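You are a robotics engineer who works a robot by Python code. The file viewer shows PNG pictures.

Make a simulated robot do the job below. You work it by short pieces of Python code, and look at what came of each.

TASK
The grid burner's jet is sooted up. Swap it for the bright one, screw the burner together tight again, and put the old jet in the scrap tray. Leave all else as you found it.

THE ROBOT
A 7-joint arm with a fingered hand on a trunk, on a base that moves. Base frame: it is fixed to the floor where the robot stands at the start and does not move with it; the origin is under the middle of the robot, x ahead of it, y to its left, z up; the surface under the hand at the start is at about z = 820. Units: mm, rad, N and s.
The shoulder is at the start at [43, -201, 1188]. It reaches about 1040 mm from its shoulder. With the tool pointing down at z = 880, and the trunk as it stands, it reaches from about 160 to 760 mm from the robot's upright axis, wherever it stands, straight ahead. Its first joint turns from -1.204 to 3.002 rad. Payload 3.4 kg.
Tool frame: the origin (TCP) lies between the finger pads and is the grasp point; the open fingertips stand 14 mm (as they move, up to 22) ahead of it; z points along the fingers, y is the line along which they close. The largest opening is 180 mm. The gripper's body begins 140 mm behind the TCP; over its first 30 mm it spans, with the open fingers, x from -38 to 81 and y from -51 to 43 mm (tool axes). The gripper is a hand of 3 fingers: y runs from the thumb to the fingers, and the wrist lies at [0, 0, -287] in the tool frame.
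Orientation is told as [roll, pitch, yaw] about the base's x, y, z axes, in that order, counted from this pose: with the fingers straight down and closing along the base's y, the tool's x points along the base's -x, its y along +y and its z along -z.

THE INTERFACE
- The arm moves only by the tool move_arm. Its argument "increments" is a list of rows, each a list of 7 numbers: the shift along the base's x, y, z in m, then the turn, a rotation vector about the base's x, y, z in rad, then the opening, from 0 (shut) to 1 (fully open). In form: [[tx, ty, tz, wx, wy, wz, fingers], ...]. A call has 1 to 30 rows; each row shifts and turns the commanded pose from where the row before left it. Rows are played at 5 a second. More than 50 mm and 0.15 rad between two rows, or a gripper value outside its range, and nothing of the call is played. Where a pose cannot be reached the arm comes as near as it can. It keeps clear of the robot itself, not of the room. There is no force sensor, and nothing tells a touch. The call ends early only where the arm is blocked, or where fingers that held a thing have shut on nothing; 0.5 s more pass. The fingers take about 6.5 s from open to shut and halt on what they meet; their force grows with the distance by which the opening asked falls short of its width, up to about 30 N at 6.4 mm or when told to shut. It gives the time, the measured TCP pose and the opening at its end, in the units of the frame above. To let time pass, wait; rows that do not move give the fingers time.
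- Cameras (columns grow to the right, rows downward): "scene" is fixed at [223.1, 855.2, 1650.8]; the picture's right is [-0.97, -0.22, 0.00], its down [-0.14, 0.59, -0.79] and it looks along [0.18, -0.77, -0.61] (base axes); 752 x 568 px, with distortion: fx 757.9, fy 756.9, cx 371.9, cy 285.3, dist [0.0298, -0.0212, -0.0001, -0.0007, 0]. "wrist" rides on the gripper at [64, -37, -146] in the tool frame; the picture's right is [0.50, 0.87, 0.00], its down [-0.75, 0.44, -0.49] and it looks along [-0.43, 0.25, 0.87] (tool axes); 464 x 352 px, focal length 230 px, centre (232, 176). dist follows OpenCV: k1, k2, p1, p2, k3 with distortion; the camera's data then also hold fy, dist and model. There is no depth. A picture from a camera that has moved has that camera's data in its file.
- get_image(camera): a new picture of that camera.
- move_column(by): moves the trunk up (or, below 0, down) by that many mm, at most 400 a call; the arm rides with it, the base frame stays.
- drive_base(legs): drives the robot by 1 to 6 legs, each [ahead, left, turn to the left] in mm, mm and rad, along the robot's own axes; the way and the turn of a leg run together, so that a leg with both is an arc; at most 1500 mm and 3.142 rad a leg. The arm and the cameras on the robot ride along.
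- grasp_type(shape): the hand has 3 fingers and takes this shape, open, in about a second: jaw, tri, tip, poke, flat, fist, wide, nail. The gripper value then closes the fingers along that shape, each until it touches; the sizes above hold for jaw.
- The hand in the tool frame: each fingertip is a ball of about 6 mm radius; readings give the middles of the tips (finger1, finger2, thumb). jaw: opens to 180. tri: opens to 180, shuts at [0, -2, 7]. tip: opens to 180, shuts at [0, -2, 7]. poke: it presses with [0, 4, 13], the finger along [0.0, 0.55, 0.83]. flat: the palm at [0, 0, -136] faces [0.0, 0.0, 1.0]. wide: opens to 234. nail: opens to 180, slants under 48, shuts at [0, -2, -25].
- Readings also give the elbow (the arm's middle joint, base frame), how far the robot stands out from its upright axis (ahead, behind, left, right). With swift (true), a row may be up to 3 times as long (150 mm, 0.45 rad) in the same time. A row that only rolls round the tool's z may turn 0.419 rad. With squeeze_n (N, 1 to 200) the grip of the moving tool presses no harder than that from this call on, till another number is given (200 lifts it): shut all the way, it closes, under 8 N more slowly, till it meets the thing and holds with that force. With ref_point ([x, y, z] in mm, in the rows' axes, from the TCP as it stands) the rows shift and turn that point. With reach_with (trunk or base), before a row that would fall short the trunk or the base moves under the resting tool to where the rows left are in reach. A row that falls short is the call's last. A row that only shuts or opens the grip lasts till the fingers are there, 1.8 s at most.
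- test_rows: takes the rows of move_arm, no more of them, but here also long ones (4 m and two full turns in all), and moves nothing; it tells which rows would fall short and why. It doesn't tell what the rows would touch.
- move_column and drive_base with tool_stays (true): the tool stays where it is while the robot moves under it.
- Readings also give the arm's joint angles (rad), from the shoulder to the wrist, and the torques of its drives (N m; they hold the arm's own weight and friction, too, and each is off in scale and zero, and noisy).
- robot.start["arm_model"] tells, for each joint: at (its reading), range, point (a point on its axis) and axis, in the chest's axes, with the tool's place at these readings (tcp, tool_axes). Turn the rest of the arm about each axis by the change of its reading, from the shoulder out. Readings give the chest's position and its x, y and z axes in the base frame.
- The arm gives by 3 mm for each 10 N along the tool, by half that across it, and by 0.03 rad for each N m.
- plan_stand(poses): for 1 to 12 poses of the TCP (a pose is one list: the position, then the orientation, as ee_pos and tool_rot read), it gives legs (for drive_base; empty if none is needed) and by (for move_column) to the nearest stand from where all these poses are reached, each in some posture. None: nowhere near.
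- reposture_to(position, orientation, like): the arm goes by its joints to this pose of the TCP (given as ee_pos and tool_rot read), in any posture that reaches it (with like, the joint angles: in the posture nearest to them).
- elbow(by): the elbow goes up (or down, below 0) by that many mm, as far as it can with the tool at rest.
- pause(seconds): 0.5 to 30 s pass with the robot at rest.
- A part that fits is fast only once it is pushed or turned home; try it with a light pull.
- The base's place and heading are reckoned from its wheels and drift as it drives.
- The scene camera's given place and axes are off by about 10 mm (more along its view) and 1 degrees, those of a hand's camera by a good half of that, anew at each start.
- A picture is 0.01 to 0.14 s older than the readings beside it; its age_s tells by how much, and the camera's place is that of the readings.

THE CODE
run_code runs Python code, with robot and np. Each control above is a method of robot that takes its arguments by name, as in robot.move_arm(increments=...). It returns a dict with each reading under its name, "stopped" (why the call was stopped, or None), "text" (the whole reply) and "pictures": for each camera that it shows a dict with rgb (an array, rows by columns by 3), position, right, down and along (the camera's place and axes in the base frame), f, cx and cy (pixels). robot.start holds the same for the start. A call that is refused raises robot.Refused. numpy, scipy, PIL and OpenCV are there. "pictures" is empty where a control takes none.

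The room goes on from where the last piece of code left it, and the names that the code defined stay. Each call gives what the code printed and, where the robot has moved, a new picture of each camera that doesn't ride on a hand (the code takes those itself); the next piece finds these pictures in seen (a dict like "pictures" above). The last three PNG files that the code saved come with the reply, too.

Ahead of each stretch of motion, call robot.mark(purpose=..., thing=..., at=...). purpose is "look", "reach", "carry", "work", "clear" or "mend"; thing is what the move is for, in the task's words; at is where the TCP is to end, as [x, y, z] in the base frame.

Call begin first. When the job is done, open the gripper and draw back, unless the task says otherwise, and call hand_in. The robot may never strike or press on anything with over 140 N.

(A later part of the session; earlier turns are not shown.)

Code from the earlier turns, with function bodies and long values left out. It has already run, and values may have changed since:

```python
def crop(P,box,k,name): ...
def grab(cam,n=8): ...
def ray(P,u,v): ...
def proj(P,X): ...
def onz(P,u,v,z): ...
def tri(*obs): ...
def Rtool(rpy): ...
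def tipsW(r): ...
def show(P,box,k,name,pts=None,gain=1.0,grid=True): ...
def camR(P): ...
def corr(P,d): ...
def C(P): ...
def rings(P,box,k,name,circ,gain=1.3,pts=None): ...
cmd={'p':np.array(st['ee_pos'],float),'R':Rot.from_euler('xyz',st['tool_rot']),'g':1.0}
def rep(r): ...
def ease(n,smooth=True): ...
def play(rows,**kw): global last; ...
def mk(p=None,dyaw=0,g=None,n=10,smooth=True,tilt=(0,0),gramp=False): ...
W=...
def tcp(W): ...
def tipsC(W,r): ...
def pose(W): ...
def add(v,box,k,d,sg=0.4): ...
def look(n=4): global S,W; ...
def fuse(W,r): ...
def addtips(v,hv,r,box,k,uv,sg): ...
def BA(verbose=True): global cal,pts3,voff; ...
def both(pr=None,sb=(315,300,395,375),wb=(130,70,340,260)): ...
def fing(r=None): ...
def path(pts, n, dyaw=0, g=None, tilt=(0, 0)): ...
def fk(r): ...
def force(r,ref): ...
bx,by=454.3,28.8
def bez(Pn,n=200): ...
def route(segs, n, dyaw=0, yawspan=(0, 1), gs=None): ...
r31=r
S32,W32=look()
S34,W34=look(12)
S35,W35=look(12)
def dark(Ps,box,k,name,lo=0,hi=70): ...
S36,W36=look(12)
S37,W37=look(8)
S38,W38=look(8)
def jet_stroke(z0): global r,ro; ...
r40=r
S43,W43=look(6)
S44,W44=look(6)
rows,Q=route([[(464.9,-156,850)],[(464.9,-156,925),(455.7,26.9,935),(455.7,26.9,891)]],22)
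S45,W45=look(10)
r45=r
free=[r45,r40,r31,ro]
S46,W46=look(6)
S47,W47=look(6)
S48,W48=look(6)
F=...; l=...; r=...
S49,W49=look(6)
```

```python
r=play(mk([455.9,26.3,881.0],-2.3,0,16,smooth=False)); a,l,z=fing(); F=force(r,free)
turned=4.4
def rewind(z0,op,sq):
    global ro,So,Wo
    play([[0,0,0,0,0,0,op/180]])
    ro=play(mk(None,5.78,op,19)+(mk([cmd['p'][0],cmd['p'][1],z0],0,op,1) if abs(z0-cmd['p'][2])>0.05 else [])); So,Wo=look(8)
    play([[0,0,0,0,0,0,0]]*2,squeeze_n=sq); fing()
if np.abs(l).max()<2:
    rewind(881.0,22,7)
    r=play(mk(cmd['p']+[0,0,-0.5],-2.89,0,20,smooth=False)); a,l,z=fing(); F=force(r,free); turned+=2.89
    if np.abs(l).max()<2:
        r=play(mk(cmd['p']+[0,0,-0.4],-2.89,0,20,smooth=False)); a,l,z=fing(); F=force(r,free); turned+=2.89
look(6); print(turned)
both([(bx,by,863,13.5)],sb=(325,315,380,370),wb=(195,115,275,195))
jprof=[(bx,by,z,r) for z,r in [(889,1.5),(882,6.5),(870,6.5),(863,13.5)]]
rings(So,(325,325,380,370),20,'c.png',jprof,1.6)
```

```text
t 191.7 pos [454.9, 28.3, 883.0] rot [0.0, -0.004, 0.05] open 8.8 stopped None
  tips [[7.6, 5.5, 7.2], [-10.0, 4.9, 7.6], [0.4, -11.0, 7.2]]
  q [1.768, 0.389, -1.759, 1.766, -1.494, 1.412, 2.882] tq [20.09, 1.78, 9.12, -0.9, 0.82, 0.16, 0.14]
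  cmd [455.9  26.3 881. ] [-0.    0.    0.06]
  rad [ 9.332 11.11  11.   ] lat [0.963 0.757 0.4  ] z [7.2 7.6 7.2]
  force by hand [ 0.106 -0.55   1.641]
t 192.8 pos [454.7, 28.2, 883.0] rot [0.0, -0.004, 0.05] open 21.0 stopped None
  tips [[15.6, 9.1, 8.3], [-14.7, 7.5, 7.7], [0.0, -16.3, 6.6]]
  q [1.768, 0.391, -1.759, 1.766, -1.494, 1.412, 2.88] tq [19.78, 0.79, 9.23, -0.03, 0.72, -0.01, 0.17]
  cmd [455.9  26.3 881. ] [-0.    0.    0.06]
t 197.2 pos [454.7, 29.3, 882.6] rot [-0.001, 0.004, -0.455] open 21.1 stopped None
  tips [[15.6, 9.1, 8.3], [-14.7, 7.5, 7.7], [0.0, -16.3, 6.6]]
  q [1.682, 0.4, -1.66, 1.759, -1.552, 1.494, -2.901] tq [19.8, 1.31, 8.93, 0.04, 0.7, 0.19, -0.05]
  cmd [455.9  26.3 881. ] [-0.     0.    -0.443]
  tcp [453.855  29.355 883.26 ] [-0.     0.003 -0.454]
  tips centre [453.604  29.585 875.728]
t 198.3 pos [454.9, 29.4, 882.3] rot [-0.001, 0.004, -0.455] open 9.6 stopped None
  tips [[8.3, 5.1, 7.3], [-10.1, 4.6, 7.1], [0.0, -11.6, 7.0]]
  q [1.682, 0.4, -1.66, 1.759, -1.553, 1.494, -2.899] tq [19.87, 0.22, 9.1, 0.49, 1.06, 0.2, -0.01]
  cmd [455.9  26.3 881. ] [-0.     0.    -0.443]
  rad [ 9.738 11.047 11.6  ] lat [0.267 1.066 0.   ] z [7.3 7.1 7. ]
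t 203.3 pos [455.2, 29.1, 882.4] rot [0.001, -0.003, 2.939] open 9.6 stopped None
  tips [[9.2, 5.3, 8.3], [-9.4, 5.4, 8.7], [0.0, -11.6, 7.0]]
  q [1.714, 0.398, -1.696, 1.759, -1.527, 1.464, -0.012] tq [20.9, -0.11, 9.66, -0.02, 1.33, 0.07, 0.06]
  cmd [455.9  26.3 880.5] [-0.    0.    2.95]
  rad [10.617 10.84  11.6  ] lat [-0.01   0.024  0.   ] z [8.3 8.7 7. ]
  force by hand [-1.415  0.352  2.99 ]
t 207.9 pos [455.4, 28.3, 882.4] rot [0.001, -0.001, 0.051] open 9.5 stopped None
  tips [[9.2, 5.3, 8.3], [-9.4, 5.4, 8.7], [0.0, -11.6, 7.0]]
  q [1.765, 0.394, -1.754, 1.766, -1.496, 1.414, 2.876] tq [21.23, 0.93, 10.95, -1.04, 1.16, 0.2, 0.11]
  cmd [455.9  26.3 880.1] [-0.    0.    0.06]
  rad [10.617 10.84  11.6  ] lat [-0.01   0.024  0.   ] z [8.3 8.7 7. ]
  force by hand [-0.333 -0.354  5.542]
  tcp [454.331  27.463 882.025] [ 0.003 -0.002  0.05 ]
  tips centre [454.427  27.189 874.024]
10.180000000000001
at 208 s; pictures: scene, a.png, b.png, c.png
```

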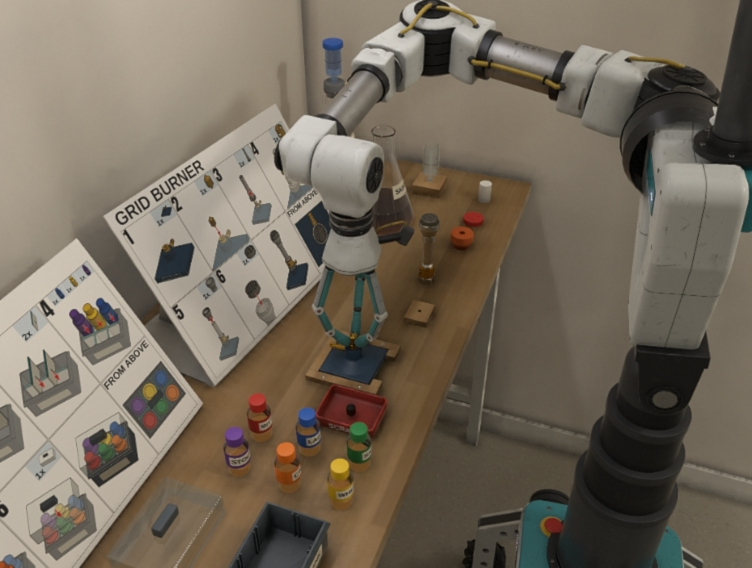

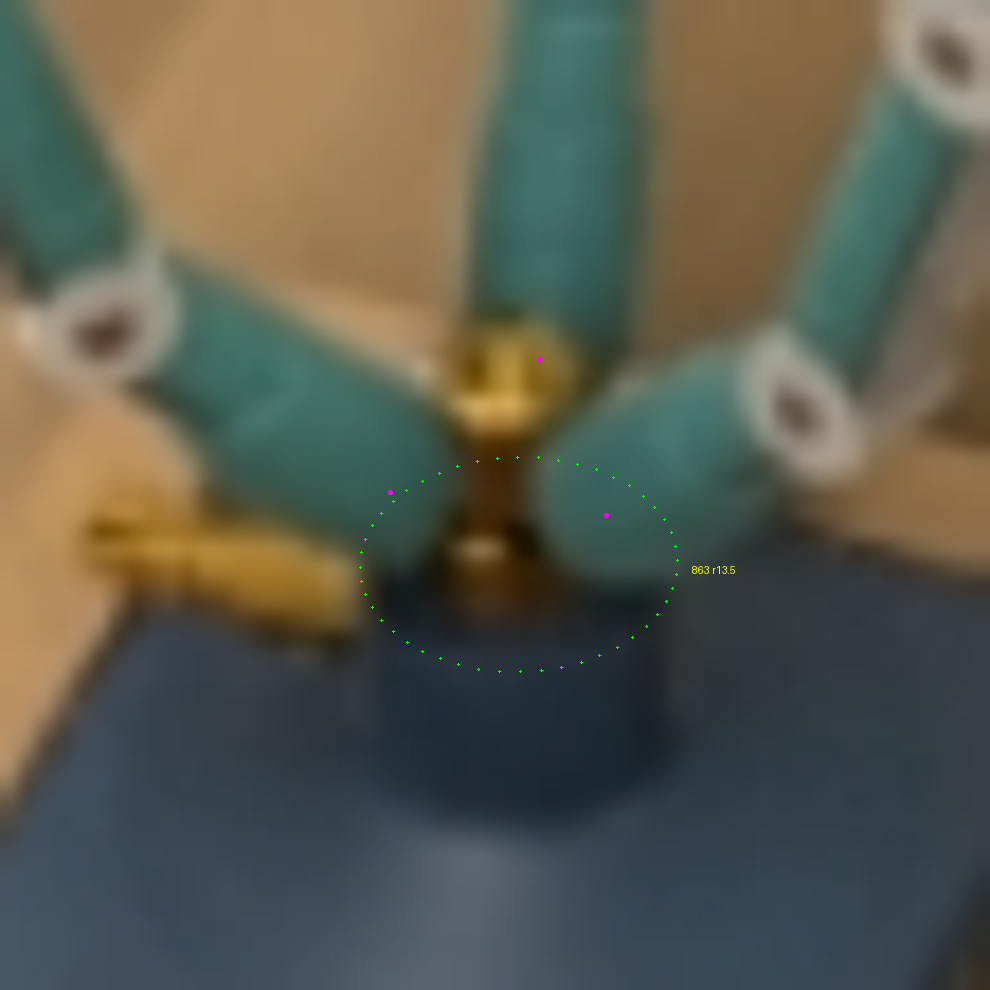

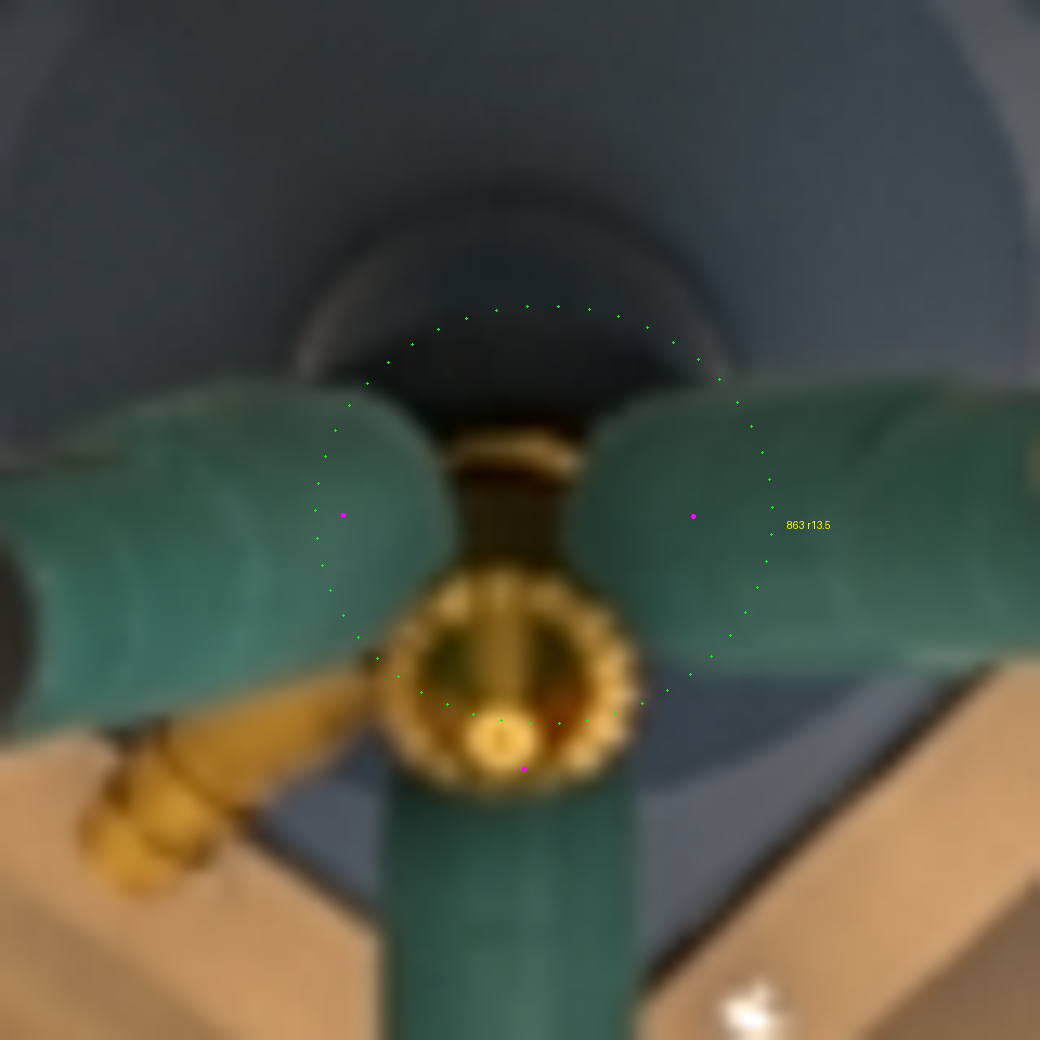

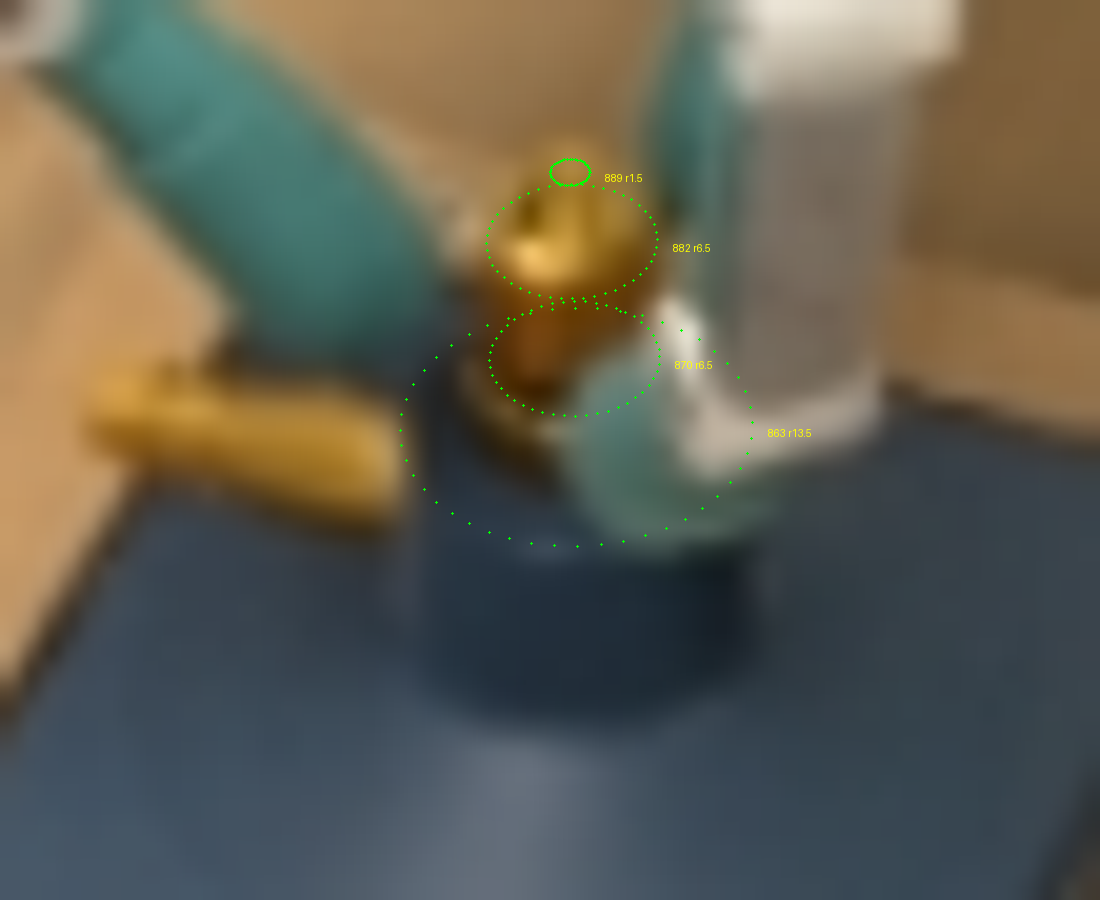

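```python
def rewind(z0,op,sq,ang=5.78):
    global ro,So,Wo
    play([[0,0,0,0,0,0,op/180],[0,0,(z0-cmd['p'][2])/1000,0,0,0,op/180]])
    ro=play(mk(None,ang,op,int(np.ceil(ang/0.305)))); So,Wo=look(8)
    play([[0,0,0,0,0,0,0]]*2,squeeze_n=sq); fing()
rewind(882.3,22,7)
for i in range(3):
    r=play(mk(cmd['p']+[0,0,-(1.2,0.5,0.4)[i]],-5.78/3,0,13,smooth=False)); a,l,z=fing(); F=force(r,free); turned+=5.78/3
    if np.abs(l[:2].mean())>1.4: break
look(6); print(turned)
both([(bx,by,863,13.5)],sb=(325,315,380,370),wb=(195,115,275,195))
rings(So,(325,325,380,370),20,'c.png',jprof,1.6)
```

```text
t 210.2 pos [455.0, 28.6, 886.1] rot [0.001, -0.001, 0.051] open 21.7 stopped None
  tips [[15.0, 8.9, 8.3], [-14.9, 9.2, 6.6], [0.0, -16.8, 7.2]]
  q [1.768, 0.394, -1.751, 1.765, -1.491, 1.417, 2.873] tq [19.45, 0.31, 8.56, 0.64, 0.72, -0.07, 0.08]
  cmd [455.9  26.3 882.3] [-0.    0.    0.06]
t 214.6 pos [454.5, 27.9, 885.7] rot [-0.001, 0.005, -0.453] open 21.7 stopped None
  tips [[15.0, 8.9, 8.3], [-14.9, 9.2, 6.6], [0.0, -16.8, 7.2]]
  q [1.691, 0.4, -1.662, 1.758, -1.545, 1.496, -2.904] tq [18.81, 1.29, 8.94, 0.4, 0.77, 0.14, 0.0]
  cmd [455.9  26.3 882.3] [-0.     0.    -0.443]
  tcp [454.446  27.635 885.591] [-0.003  0.001 -0.453]
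  tips centre [454.585  28.022 878.223]
t 215.9 pos [454.5, 27.8, 885.4] rot [-0.002, 0.004, -0.454] open 10.5 stopped None
  tips [[9.2, 4.6, 6.5], [-9.0, 6.6, 7.2], [0.0, -10.9, 6.4]]
  q [1.691, 0.4, -1.662, 1.758, -1.545, 1.496, -2.901] tq [20.71, -0.31, 9.67, 0.37, 0.78, 0.06, 0.05]
  cmd [455.9  26.3 882.3] [-0.     0.    -0.443]
  rad [10.267 11.094 10.9  ] lat [-0.616 -1.216  0.   ] z [6.5 7.2 6.4]
t 219.1 pos [455.5, 26.8, 884.7] rot [-0.006, -0.005, -2.382] open 11.8 stopped None
  tips [[9.2, 4.6, 6.5], [-8.2, 5.1, 6.2], [0.0, -10.9, 6.4]]
  q [1.707, 0.401, -1.684, 1.756, -1.529, 1.473, -0.981] tq [19.98, 0.4, 7.92, 0.09, 1.12, 0.25, 0.02]
  cmd [455.9  26.3 881.1] [-0.    0.   -2.37]
  rad [10.267  9.651 10.9  ] lat [-0.616 -0.317  0.   ] z [6.5 6.2 6.4]
  force by hand [-1.518 -0.396 -0.198]
t 222.2 pos [455.6, 26.9, 884.6] rot [-0.001, 0.0, 1.979] open 11.8 stopped None
  tips [[9.2, 4.6, 6.5], [-8.7, 5.5, 7.6], [0.0, -10.9, 6.4]]
  q [1.733, 0.398, -1.716, 1.763, -1.518, 1.445, 0.948] tq [19.39, 0.54, 9.94, -0.62, 0.79, -0.56, 0.27]
  cmd [455.9  26.3 880.6] [-0.     0.     1.987]
  rad [10.267 10.284 10.9  ] lat [-0.616 -0.413  0.   ] z [6.5 7.6 6.4]
  force by hand [0.448 2.058 0.517]
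t 225.4 pos [455.2, 26.9, 884.4] rot [0.002, -0.003, 0.056] open 11.8 stopped None
  tips [[9.2, 4.6, 6.5], [-9.1, 6.8, 7.4], [0.0, -10.9, 6.4]]
  q [1.759, 0.394, -1.747, 1.763, -1.499, 1.422, 2.871] tq [19.71, 1.29, 9.46, -1.32, 0.41, -0.03, 0.05]
  cmd [455.9  26.3 880.2] [-0.    0.    0.06]
  rad [10.267 11.281 10.9  ] lat [-0.616 -1.339  0.   ] z [6.5 7.4 6.4]
  force by hand [1.359 0.041 0.677]
  tcp [455.193  28.309 884.177] [ 0.003 -0.003  0.054]
  tips centre [455.169  28.492 877.411]
15.96
at 225 s; pictures: scene, a.png, b.png, c.png
```

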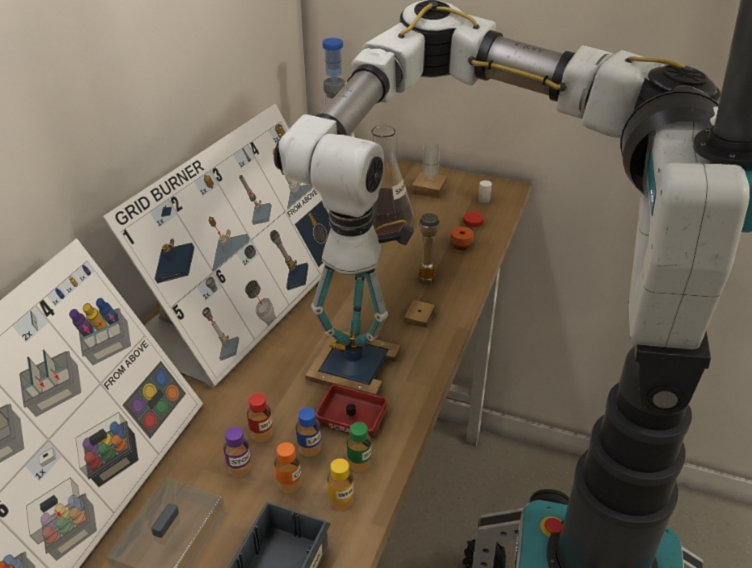

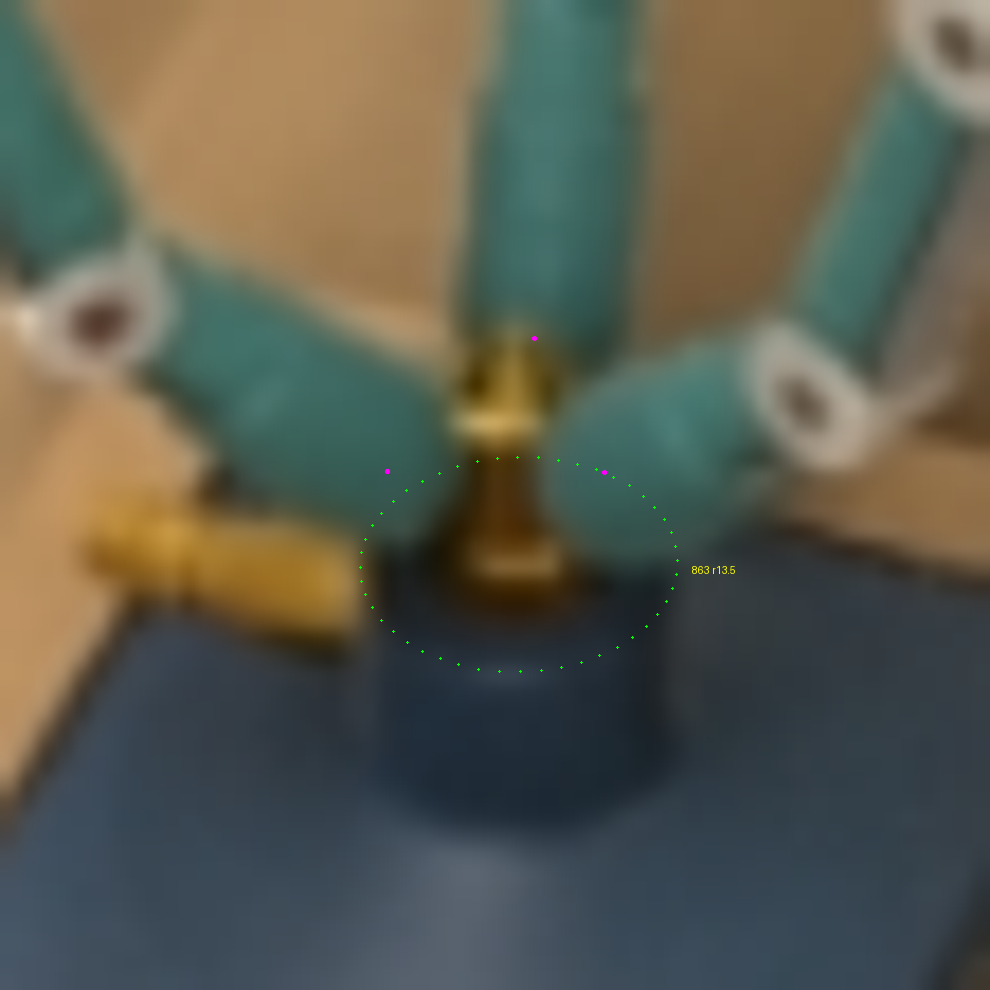

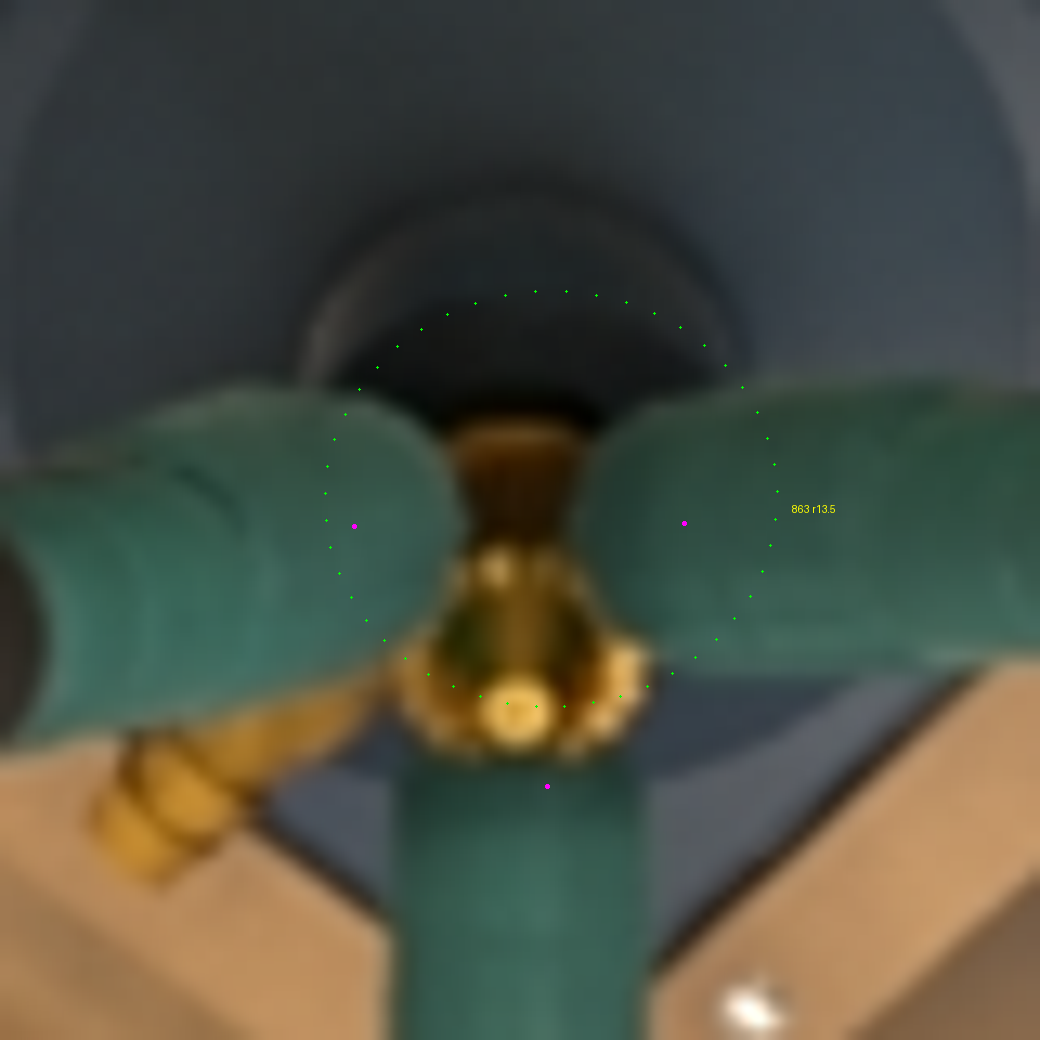

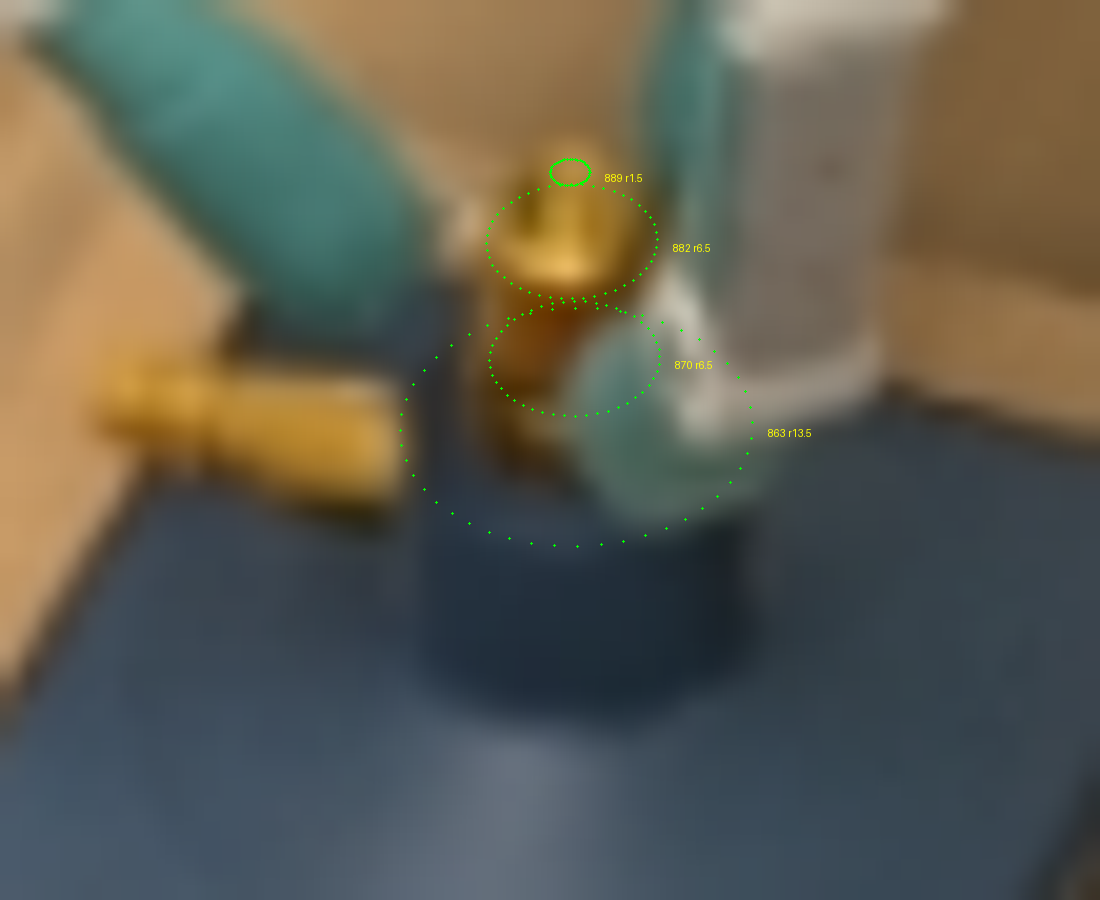

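```python
def flex(W,rows=(180,190)):
    a=W['rgb'][rows[0]:rows[1],215:258]; m=np.clip(((a[...,1]-a[...,0])/(a.sum(2)+1)-0.06)/0.06,0,1)*(a[...,1]>a[...,2]-2)
    return float((m.sum(0)*(np.arange(215,258)+.5)).sum()/m.sum())
print([round(flex(x),2) for x in (W32,W34,W35,W36,W37,W38,W49,W)])
rewind(879.0,22,12,4.4)
f0=flex(grab('wrist',3)); print('f0',f0)
r=play(mk(cmd['p']+[0,0,-1.0],-1.8,0,12,smooth=False)); a,l,z=fing(); F=force(r,free); turned+=1.8
Ws=[grab('wrist',4)]; f=flex(Ws[-1]); print('turned',turned,'flex',f-f0)
for i in range(7):
    if f-f0>2.6: break
    r=play(mk(None,-0.3,0,2,smooth=False)); a,l,z=fing(); F=force(r,free); turned+=0.3
    Ws.append(grab('wrist',4)); f=flex(Ws[-1]); print('turned',turned,'flex',f-f0)
look(6)
both([(bx,by,863,13.5)],sb=(315,305,395,380),wb=(195,115,275,195))
dark(Ws[-3:],(215,140,255,185),12,'c.png',0,150)
```

```text
[234.23, 234.44, 231.87, 233.02, 233.29, 234.88, 234.65, 235.17]
t 227.1 pos [456.1, 28.0, 883.4] rot [0.002, -0.003, 0.056] open 22.3 stopped None
  tips [[15.3, 8.3, 7.2], [-14.2, 9.5, 6.8], [0.5, -16.8, 6.3]]
  q [1.758, 0.393, -1.747, 1.763, -1.501, 1.421, 2.871] tq [19.42, 0.89, 9.88, -0.66, 0.8, 0.06, 0.09]
  cmd [455.9  26.3 879. ] [-0.    0.    0.06]
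t 230.7 pos [453.8, 28.3, 883.2] rot [-0.006, 0.003, -1.834] open 21.9 stopped None
  tips [[15.3, 8.3, 7.2], [-14.2, 9.5, 6.8], [0.2, -18.1, 8.5]]
  q [1.696, 0.401, -1.677, 1.758, -1.539, 1.478, -1.527] tq [19.31, 0.73, 8.97, 0.22, 0.71, 0.02, 0.03]
  cmd [455.9  26.3 879. ] [-0.     0.    -1.823]
  tcp [453.847  28.564 883.379] [-0.005  0.    -1.832]
  tips centre [453.823  29.022 875.88 ]
t 232.3 pos [455.6, 28.6, 882.2] rot [-0.007, 0.001, -1.835] open 9.0 stopped None
  tips [[9.3, 5.1, 7.0], [-9.4, 5.4, 6.9], [0.3, -10.3, 7.1]]
  q [1.696, 0.401, -1.677, 1.756, -1.539, 1.477, -1.525] tq [20.73, 1.35, 9.05, 0.17, 0.38, 0.05, 0.0]
  cmd [455.9  26.3 879. ] [-0.     0.    -1.823]
  rad [10.604 10.84  10.3  ] lat [-0.233  0.024  0.3  ] z [7.  6.9 7.1]
f0 234.87862117428293
t 235.3 pos [455.5, 28.2, 881.6] rot [-0.002, -0.006, 2.652] open 9.2 stopped None
  tips [[9.3, 5.1, 7.0], [-9.4, 5.4, 6.9], [0.3, -10.3, 7.1]]
  q [1.71, 0.401, -1.691, 1.758, -1.529, 1.464, 0.269] tq [18.76, -0.48, 8.21, 0.34, 0.92, 0.3, 0.07]
  cmd [455.9  26.3 878. ] [-0.    0.    2.66]
  rad [10.604 10.84  10.3  ] lat [-0.233  0.024  0.3  ] z [7.  6.9 7.1]
  force by hand [-1.381 -0.274 -1.474]
turned 17.76 flex 0.20553384350506576
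t 236.3 pos [455.6, 28.1, 881.6] rot [-0.005, -0.009, 2.352] open 9.3 stopped None
  tips [[9.3, 5.1, 7.0], [-9.4, 5.4, 6.9], [0.3, -10.3, 7.1]]
  q [1.719, 0.403, -1.707, 1.759, -1.522, 1.449, 0.567] tq [18.92, -0.39, 7.84, -0.47, 1.06, 0.25, 0.17]
  cmd [455.9  26.3 878. ] [-0.    0.    2.36]
  rad [10.604 10.84  10.3  ] lat [-0.233  0.024  0.3  ] z [7.  6.9 7.1]
  force by hand [-1.621 -0.136 -1.506]
turned 18.060000000000002 flex -0.30628951477771693
t 237.2 pos [455.7, 27.9, 881.7] rot [0.001, -0.005, 2.056] open 9.2 stopped None
  tips [[9.3, 5.1, 7.0], [-9.4, 5.4, 6.9], [0.3, -10.3, 7.1]]
  q [1.721, 0.4, -1.707, 1.759, -1.524, 1.452, 0.866] tq [19.53, 0.71, 8.22, -0.03, 1.01, 0.37, 0.16]
  cmd [455.9  26.3 878. ] [-0.    0.    2.06]
  rad [10.604 10.84  10.3  ] lat [-0.233  0.024  0.3  ] z [7.  6.9 7.1]
  force by hand [-1.24  -0.84  -0.059]
turned 18.360000000000003 flex -0.6916980703186937
t 238.1 pos [455.7, 27.7, 881.5] rot [0.001, -0.007, 1.748] open 9.3 stopped None
  tips [[9.3, 5.1, 7.0], [-9.4, 5.4, 6.9], [0.3, -10.3, 7.1]]
  q [1.721, 0.403, -1.707, 1.761, -1.524, 1.449, 1.173] tq [18.4, 0.62, 8.51, 0.76, 0.87, 0.05, 0.05]
  cmd [455.9  26.3 878. ] [-0.    0.    1.76]
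  rad [10.604 10.84  10.3  ] lat [-0.233  0.024  0.3  ] z [7.  6.9 7.1]
  force by hand [-0.964  0.25  -1.535]
turned 18.660000000000004 flex -0.7010807933760361
t 239.0 pos [455.7, 27.9, 881.7] rot [0.001, 0.001, 1.454] open 9.2 stopped None
  tips [[8.8, 3.9, 6.9], [-8.5, 5.4, 6.4], [0.3, -10.3, 7.1]]
  q [1.737, 0.396, -1.724, 1.759, -1.515, 1.44, 1.471] tq [19.04, 0.09, 9.0, -0.79, 1.04, 0.42, 0.1]
  cmd [455.9  26.3 878. ] [-0.    0.    1.46]
  rad [ 9.571 10.061 10.3  ] lat [-1.023 -0.426  0.3  ] z [6.9 6.4 7.1]
  force by hand [-1.23  -0.766  0.637]
turned 18.960000000000004 flex 0.8068086994005625
t 239.9 pos [455.3, 28.0, 881.5] rot [-0.003, -0.005, 1.153] open 10.2 stopped None
  tips [[9.7, 2.5, 7.3], [-8.6, 5.3, 6.6], [0.3, -10.3, 7.1]]
  q [1.737, 0.4, -1.724, 1.766, -1.52, 1.436, 1.777] tq [19.8, 1.02, 9.18, -0.28, 0.86, 0.39, 0.23]
  cmd [455.9  26.3 878. ] [-0.    0.    1.16]
  rad [ 9.65  10.098 10.3  ] lat [-2.685 -0.29   0.3  ] z [7.3 6.6 7.1]
  force by hand [-0.462 -1.025  1.447]
turned 19.260000000000005 flex 1.0752417194921406
t 240.8 pos [454.7, 27.6, 881.2] rot [-0.001, -0.006, 0.855] open 10.6 stopped None
  tips [[9.8, 1.8, 6.4], [-7.9, 6.7, 7.5], [0.3, -10.3, 7.1]]
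  q [1.737, 0.4, -1.726, 1.768, -1.52, 1.435, 2.073] tq [19.55, 1.37, 10.28, -0.79, 0.91, -0.21, 0.16]
  cmd [455.9  26.3 878. ] [-0.    0.    0.86]
  rad [ 9.387 10.191 10.3  ] lat [-3.341 -1.852  0.3  ] z [6.4 7.5 7.1]
  force by hand [0.164 0.814 2.159]
turned 19.560000000000006 flex 3.001472049032401
  tcp [454.     27.921 880.346] [-0.001 -0.006  0.854]
  tips centre [454.003  27.001 873.342]
at 241 s; pictures: scene, a.png, b.png, c.png
```

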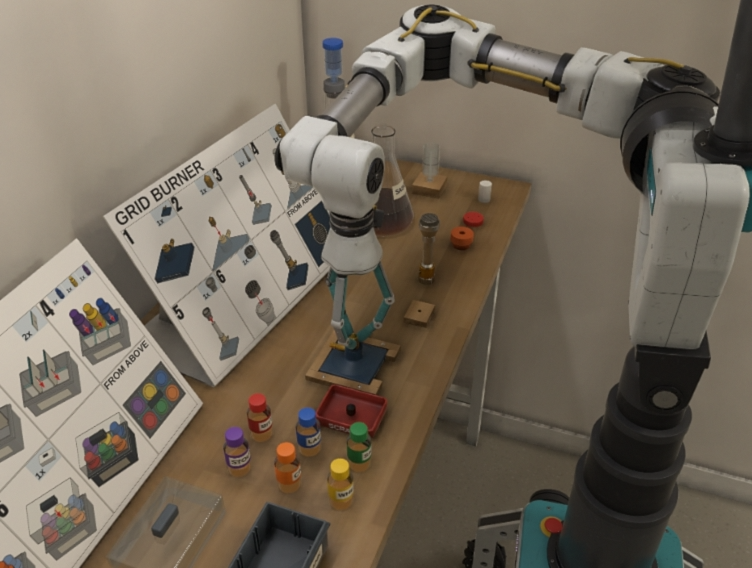

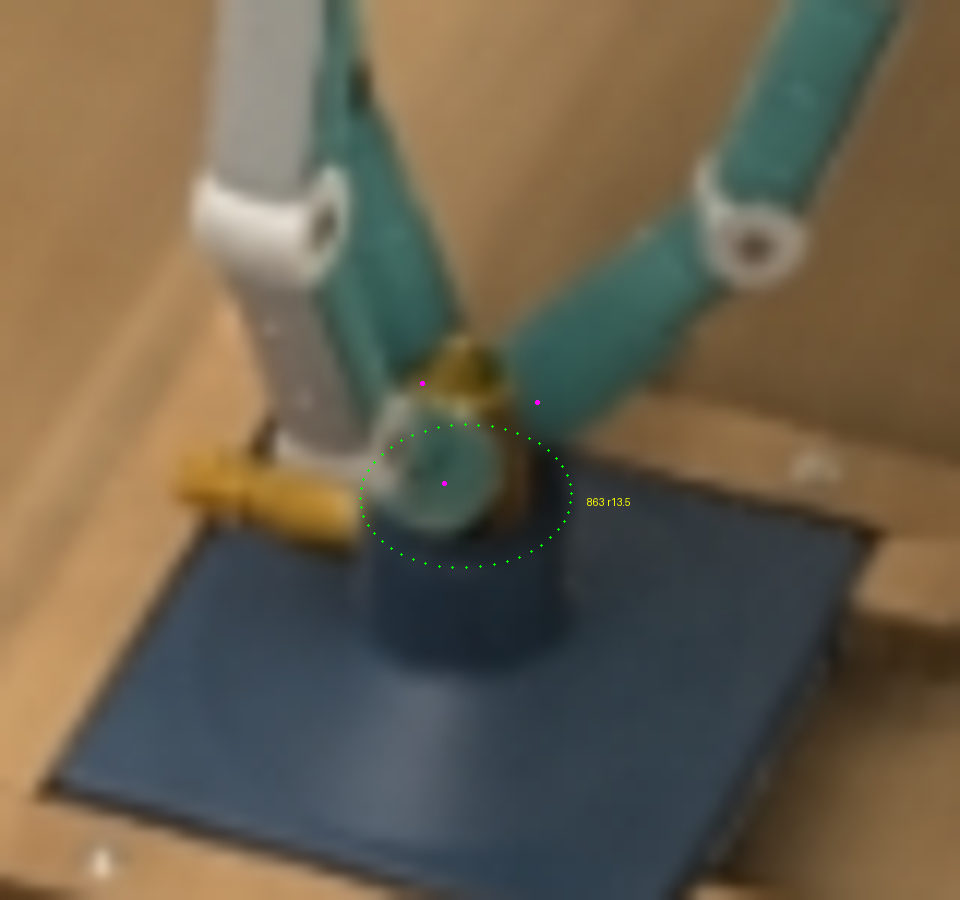

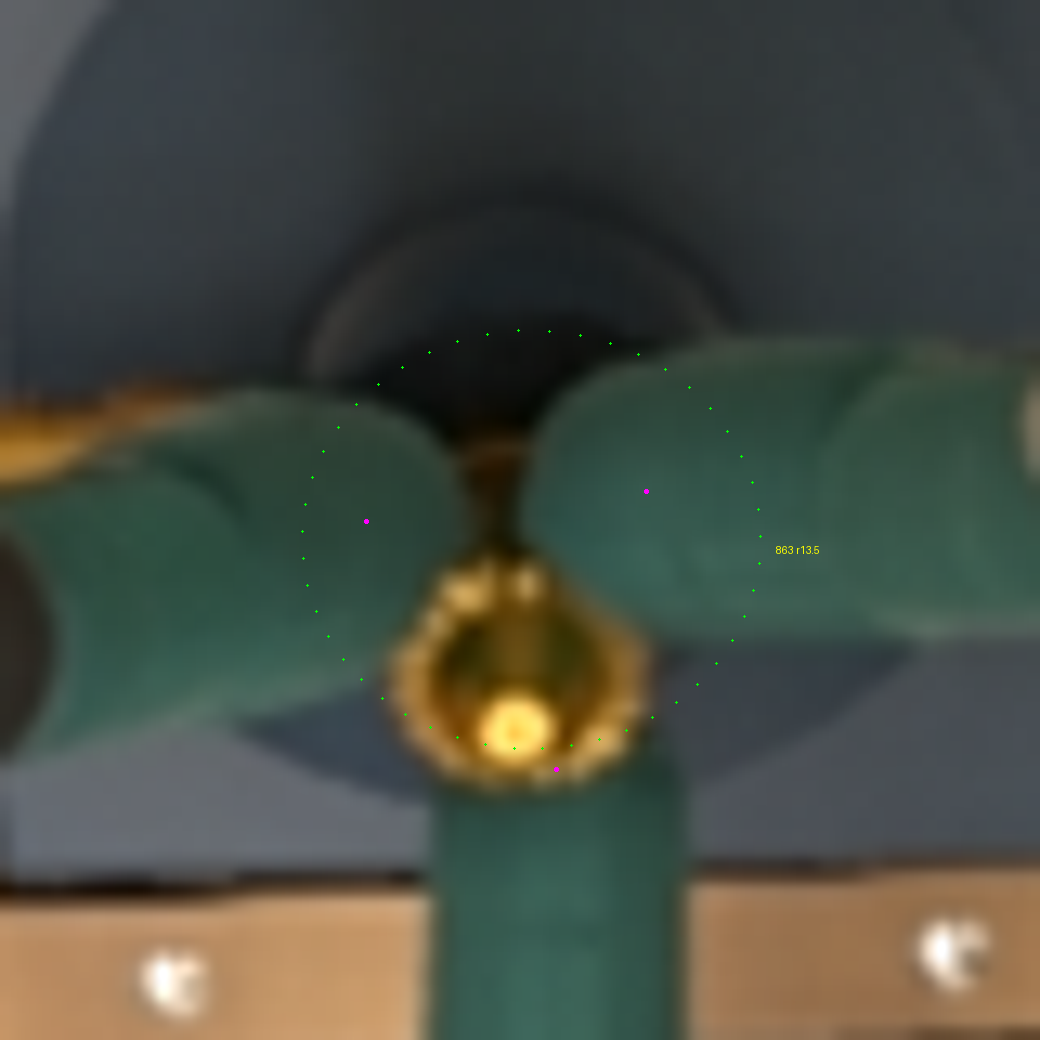

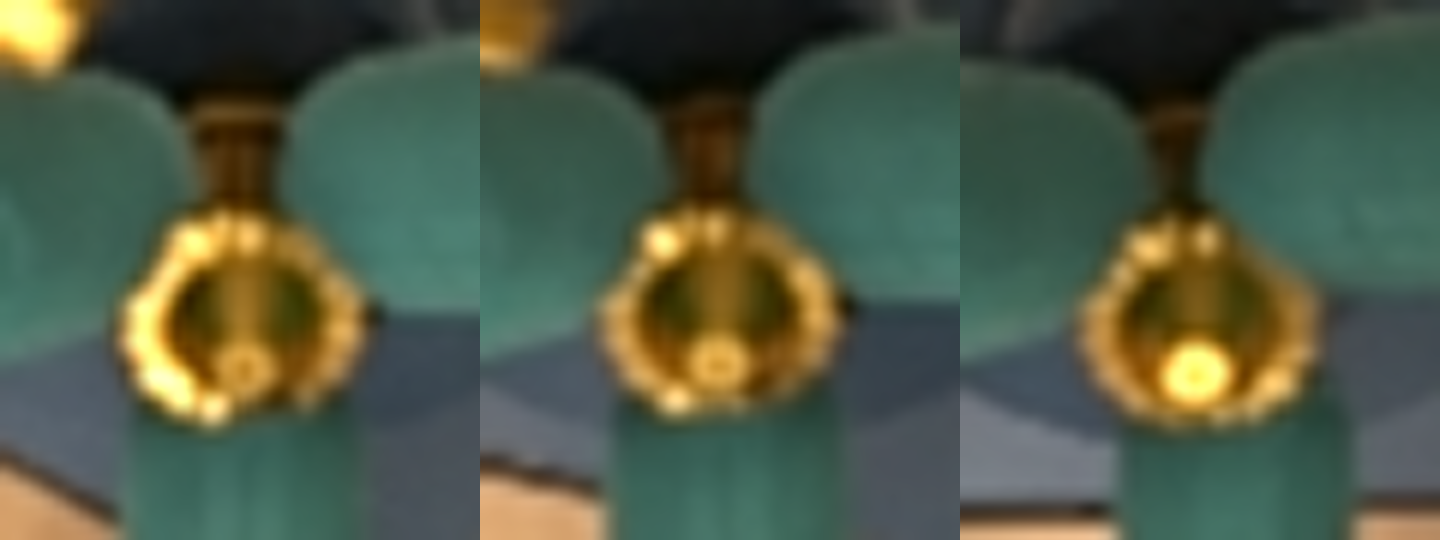

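```python
from scipy.ndimage import map_coordinates, gaussian_filter
def jetfit(W):
    g=W['rgb'][...,0]-W['rgb'][...,2]; g=np.log(np.clip(g,10,None))
    t=np.linspace(0,2*np.pi,180,endpoint=False); best=None
    for cx in np.arange(233,237.6,.1):
        for cy in np.arange(163.5,169,.1):
            f=lambda k: map_coordinates(g,[cy-.5+k*.92*np.sin(t),cx-.5+k*np.cos(t)],order=1).mean()
            sc=f(8.2)-0.5*f(5.6)-0.5*f(10.6)
            if best is None or sc>best[0]: best=(sc,cx,cy)
    _,cx,cy=best
    L=np.log(W['rgb'][...,0]+10)
    prof=np.mean([map_coordinates(L,[cy-.5+k*.92*np.sin(t),cx-.5+k*np.cos(t)],order=3) for k in (8.3,8.8,9.3)],0)
    return cx,cy,np.fft.rfft(prof)/90
Fs=[jetfit(x) for x in [W43]+Ws]
print(np.mean([np.abs(f[2][10:26]) for f in Fs],0))
n=10+int(np.argmax(np.mean([np.abs(f[2][10:26]) for f in Fs],0)*np.arange(10,26))); print(n)
for f in Fs: print(round(f[0],1),round(f[1],1),round(abs(f[2][n]),3),round(np.angle(f[2][n])/n,3))
```

```text
[0.028 0.027 0.024 0.029 0.023 0.018 0.04  0.017 0.019 0.017 0.009 0.006 0.003 0.004 0.003 0.002]
16
235.4 165.7 0.034 -0.18
235.3 166.8 0.045 0.133
235.5 166.6 0.046 0.116
235.2 166.6 0.046 0.109
235.2 167.2 0.038 0.111
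235.1 166.8 0.043 -0.182
234.9 166.1 0.035 -0.089
234.9 167.3 0.036 0.181
at 241 s; pictures: none, as the robot has not moved
```

```python
r=play(mk(None,-0.17,0,2,smooth=False),squeeze_n=14); a,l,z=fing(); F=force(r,free); turned+=0.17
look(8); f=jetfit(W); print(flex(W)-f0,round(abs(f[2][16]),3),round(np.angle(f[2][16])/16,3))
both([(bx,by,863,13.5)],sb=(315,305,395,380),wb=(195,115,275,195))
```

```text
t 241.7 pos [452.7, 23.9, 884.3] rot [0.001, -0.001, 0.68] open 5.7 stopped None
  tips [[1.6, 5.9, 4.0], [-7.6, -9.2, 4.1], [0.7, -1.3, 4.4]]
  q [1.738, 0.398, -1.726, 1.766, -1.515, 1.442, 2.248] tq [19.44, -1.1, 9.61, -1.93, -0.4, -2.4, 0.13]
  cmd [455.9  26.3 878. ] [-0.    0.    0.69]
  rad [4.336 1.982 1.3  ] lat [ 4.309 11.767  0.7  ] z [4.  4.1 4.4]
  force by hand [ 4.833  7.656 -4.956]
  tcp [451.275  25.7   883.666] [ 0.    -0.001  0.683]
  tips centre [453.614  25.628 879.5  ]
-12.75166417855857 0.018 0.165
at 242 s; pictures: scene, a.png, b.png
```

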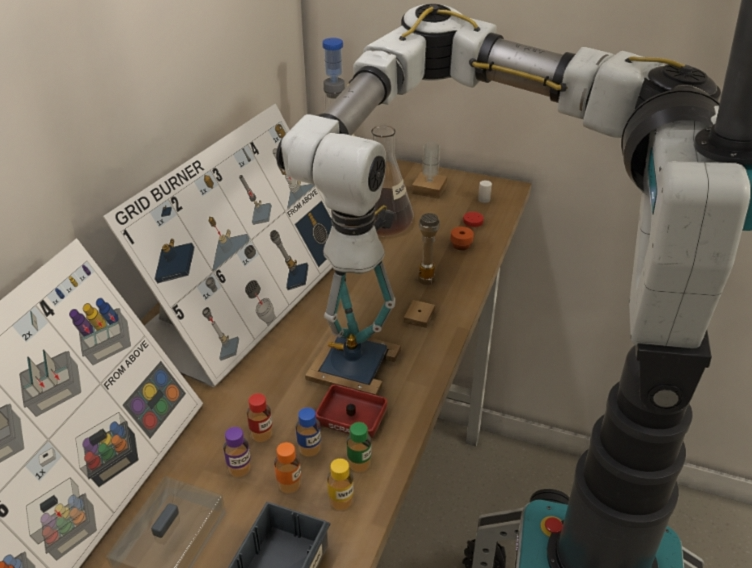

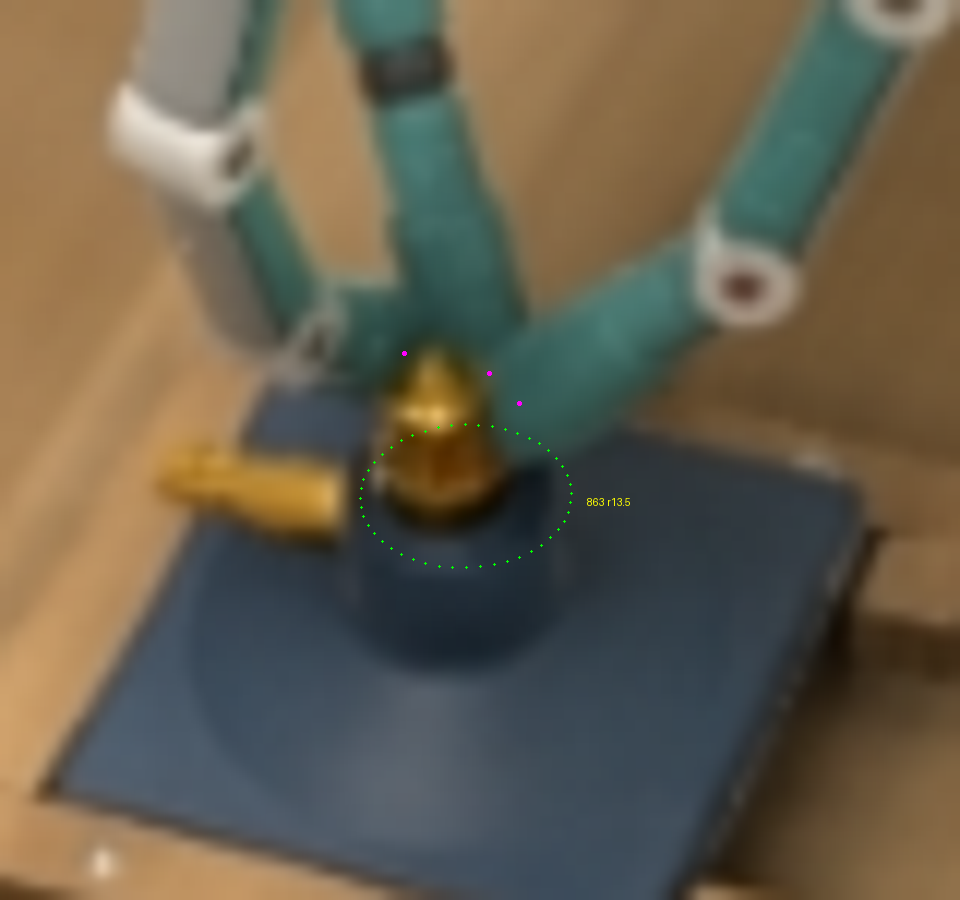

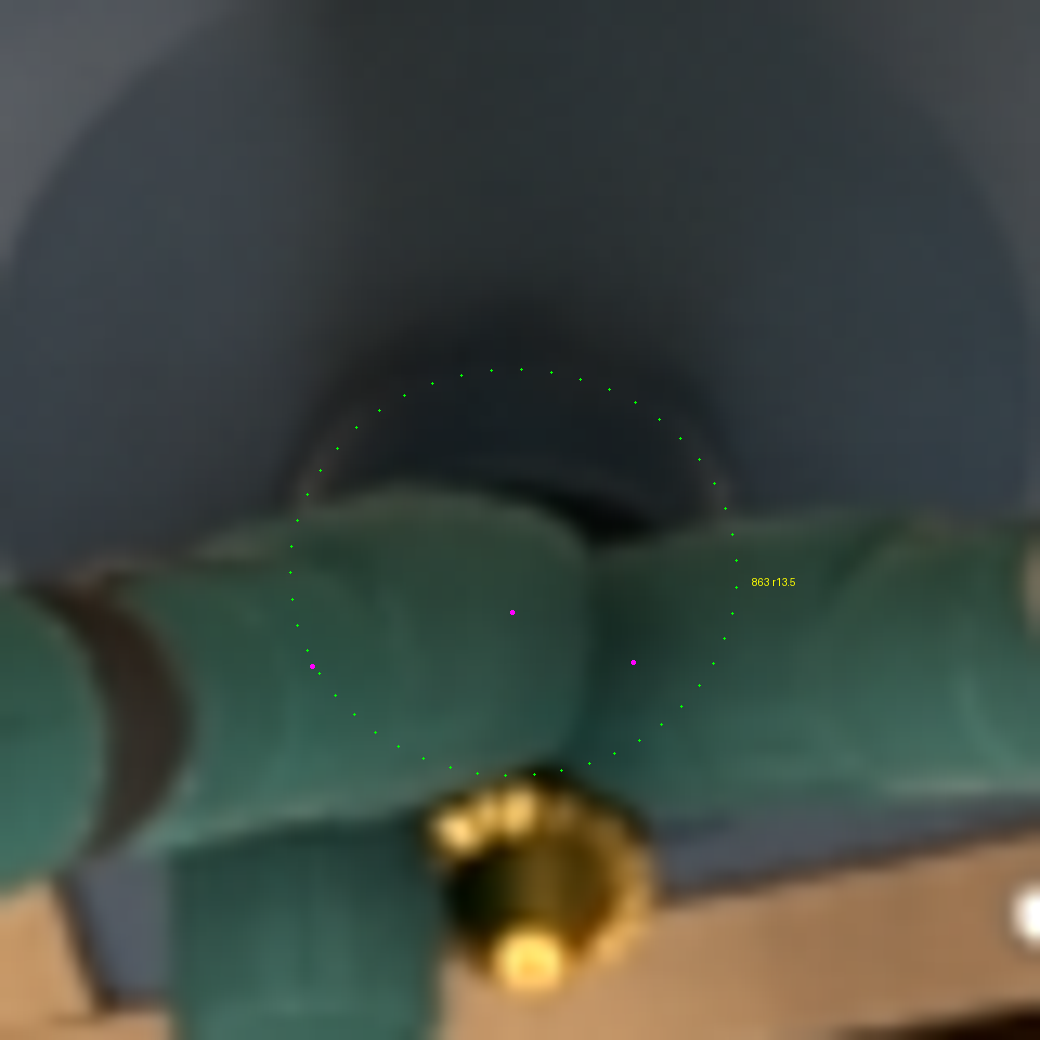

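```python
robot.mark(purpose='mend',thing='burner base (let it settle in its jig)',at=[454.5,28,882])
r=play([[0,0,0,0,0,0,g/180] for g in (16,26)]); fing()
S50,W50=look(8); r50=r; f=jetfit(W); print(f[:2],round(abs(f[2][16]),3),round(np.angle(f[2][16])/16,3))
both(jprof,sb=(300,305,410,400),wb=(195,115,275,195))
show(W,(100,30,370,270),4,'c.png',gain=1.4)
```

```text
t 242.8 pos [454.9, 28.2, 882.3] rot [0.0, -0.005, 0.682] open 26.1 stopped None
  tips [[15.7, 9.9, 6.9], [-16.9, 10.2, 7.2], [0.2, -19.5, 6.7]]
  q [1.737, 0.398, -1.726, 1.766, -1.52, 1.435, 2.25] tq [19.59, 0.02, 8.78, 0.04, 0.71, 0.06, 0.01]
  cmd [455.9  26.3 878. ] [-0.    0.    0.69]
  rad [18.546 19.735 19.5  ] lat [ 0.723 -0.383  0.2  ] z [6.9 7.2 6.7]
  tcp [455.372  27.82  881.344] [-0.002 -0.007  0.678]
  tips centre [455.552  28.201 874.413]
(np.float64(235.69999999999985), np.float64(167.59999999999977)) 0.045 -0.005
at 243 s; pictures: scene, a.png, b.png, c.png
```

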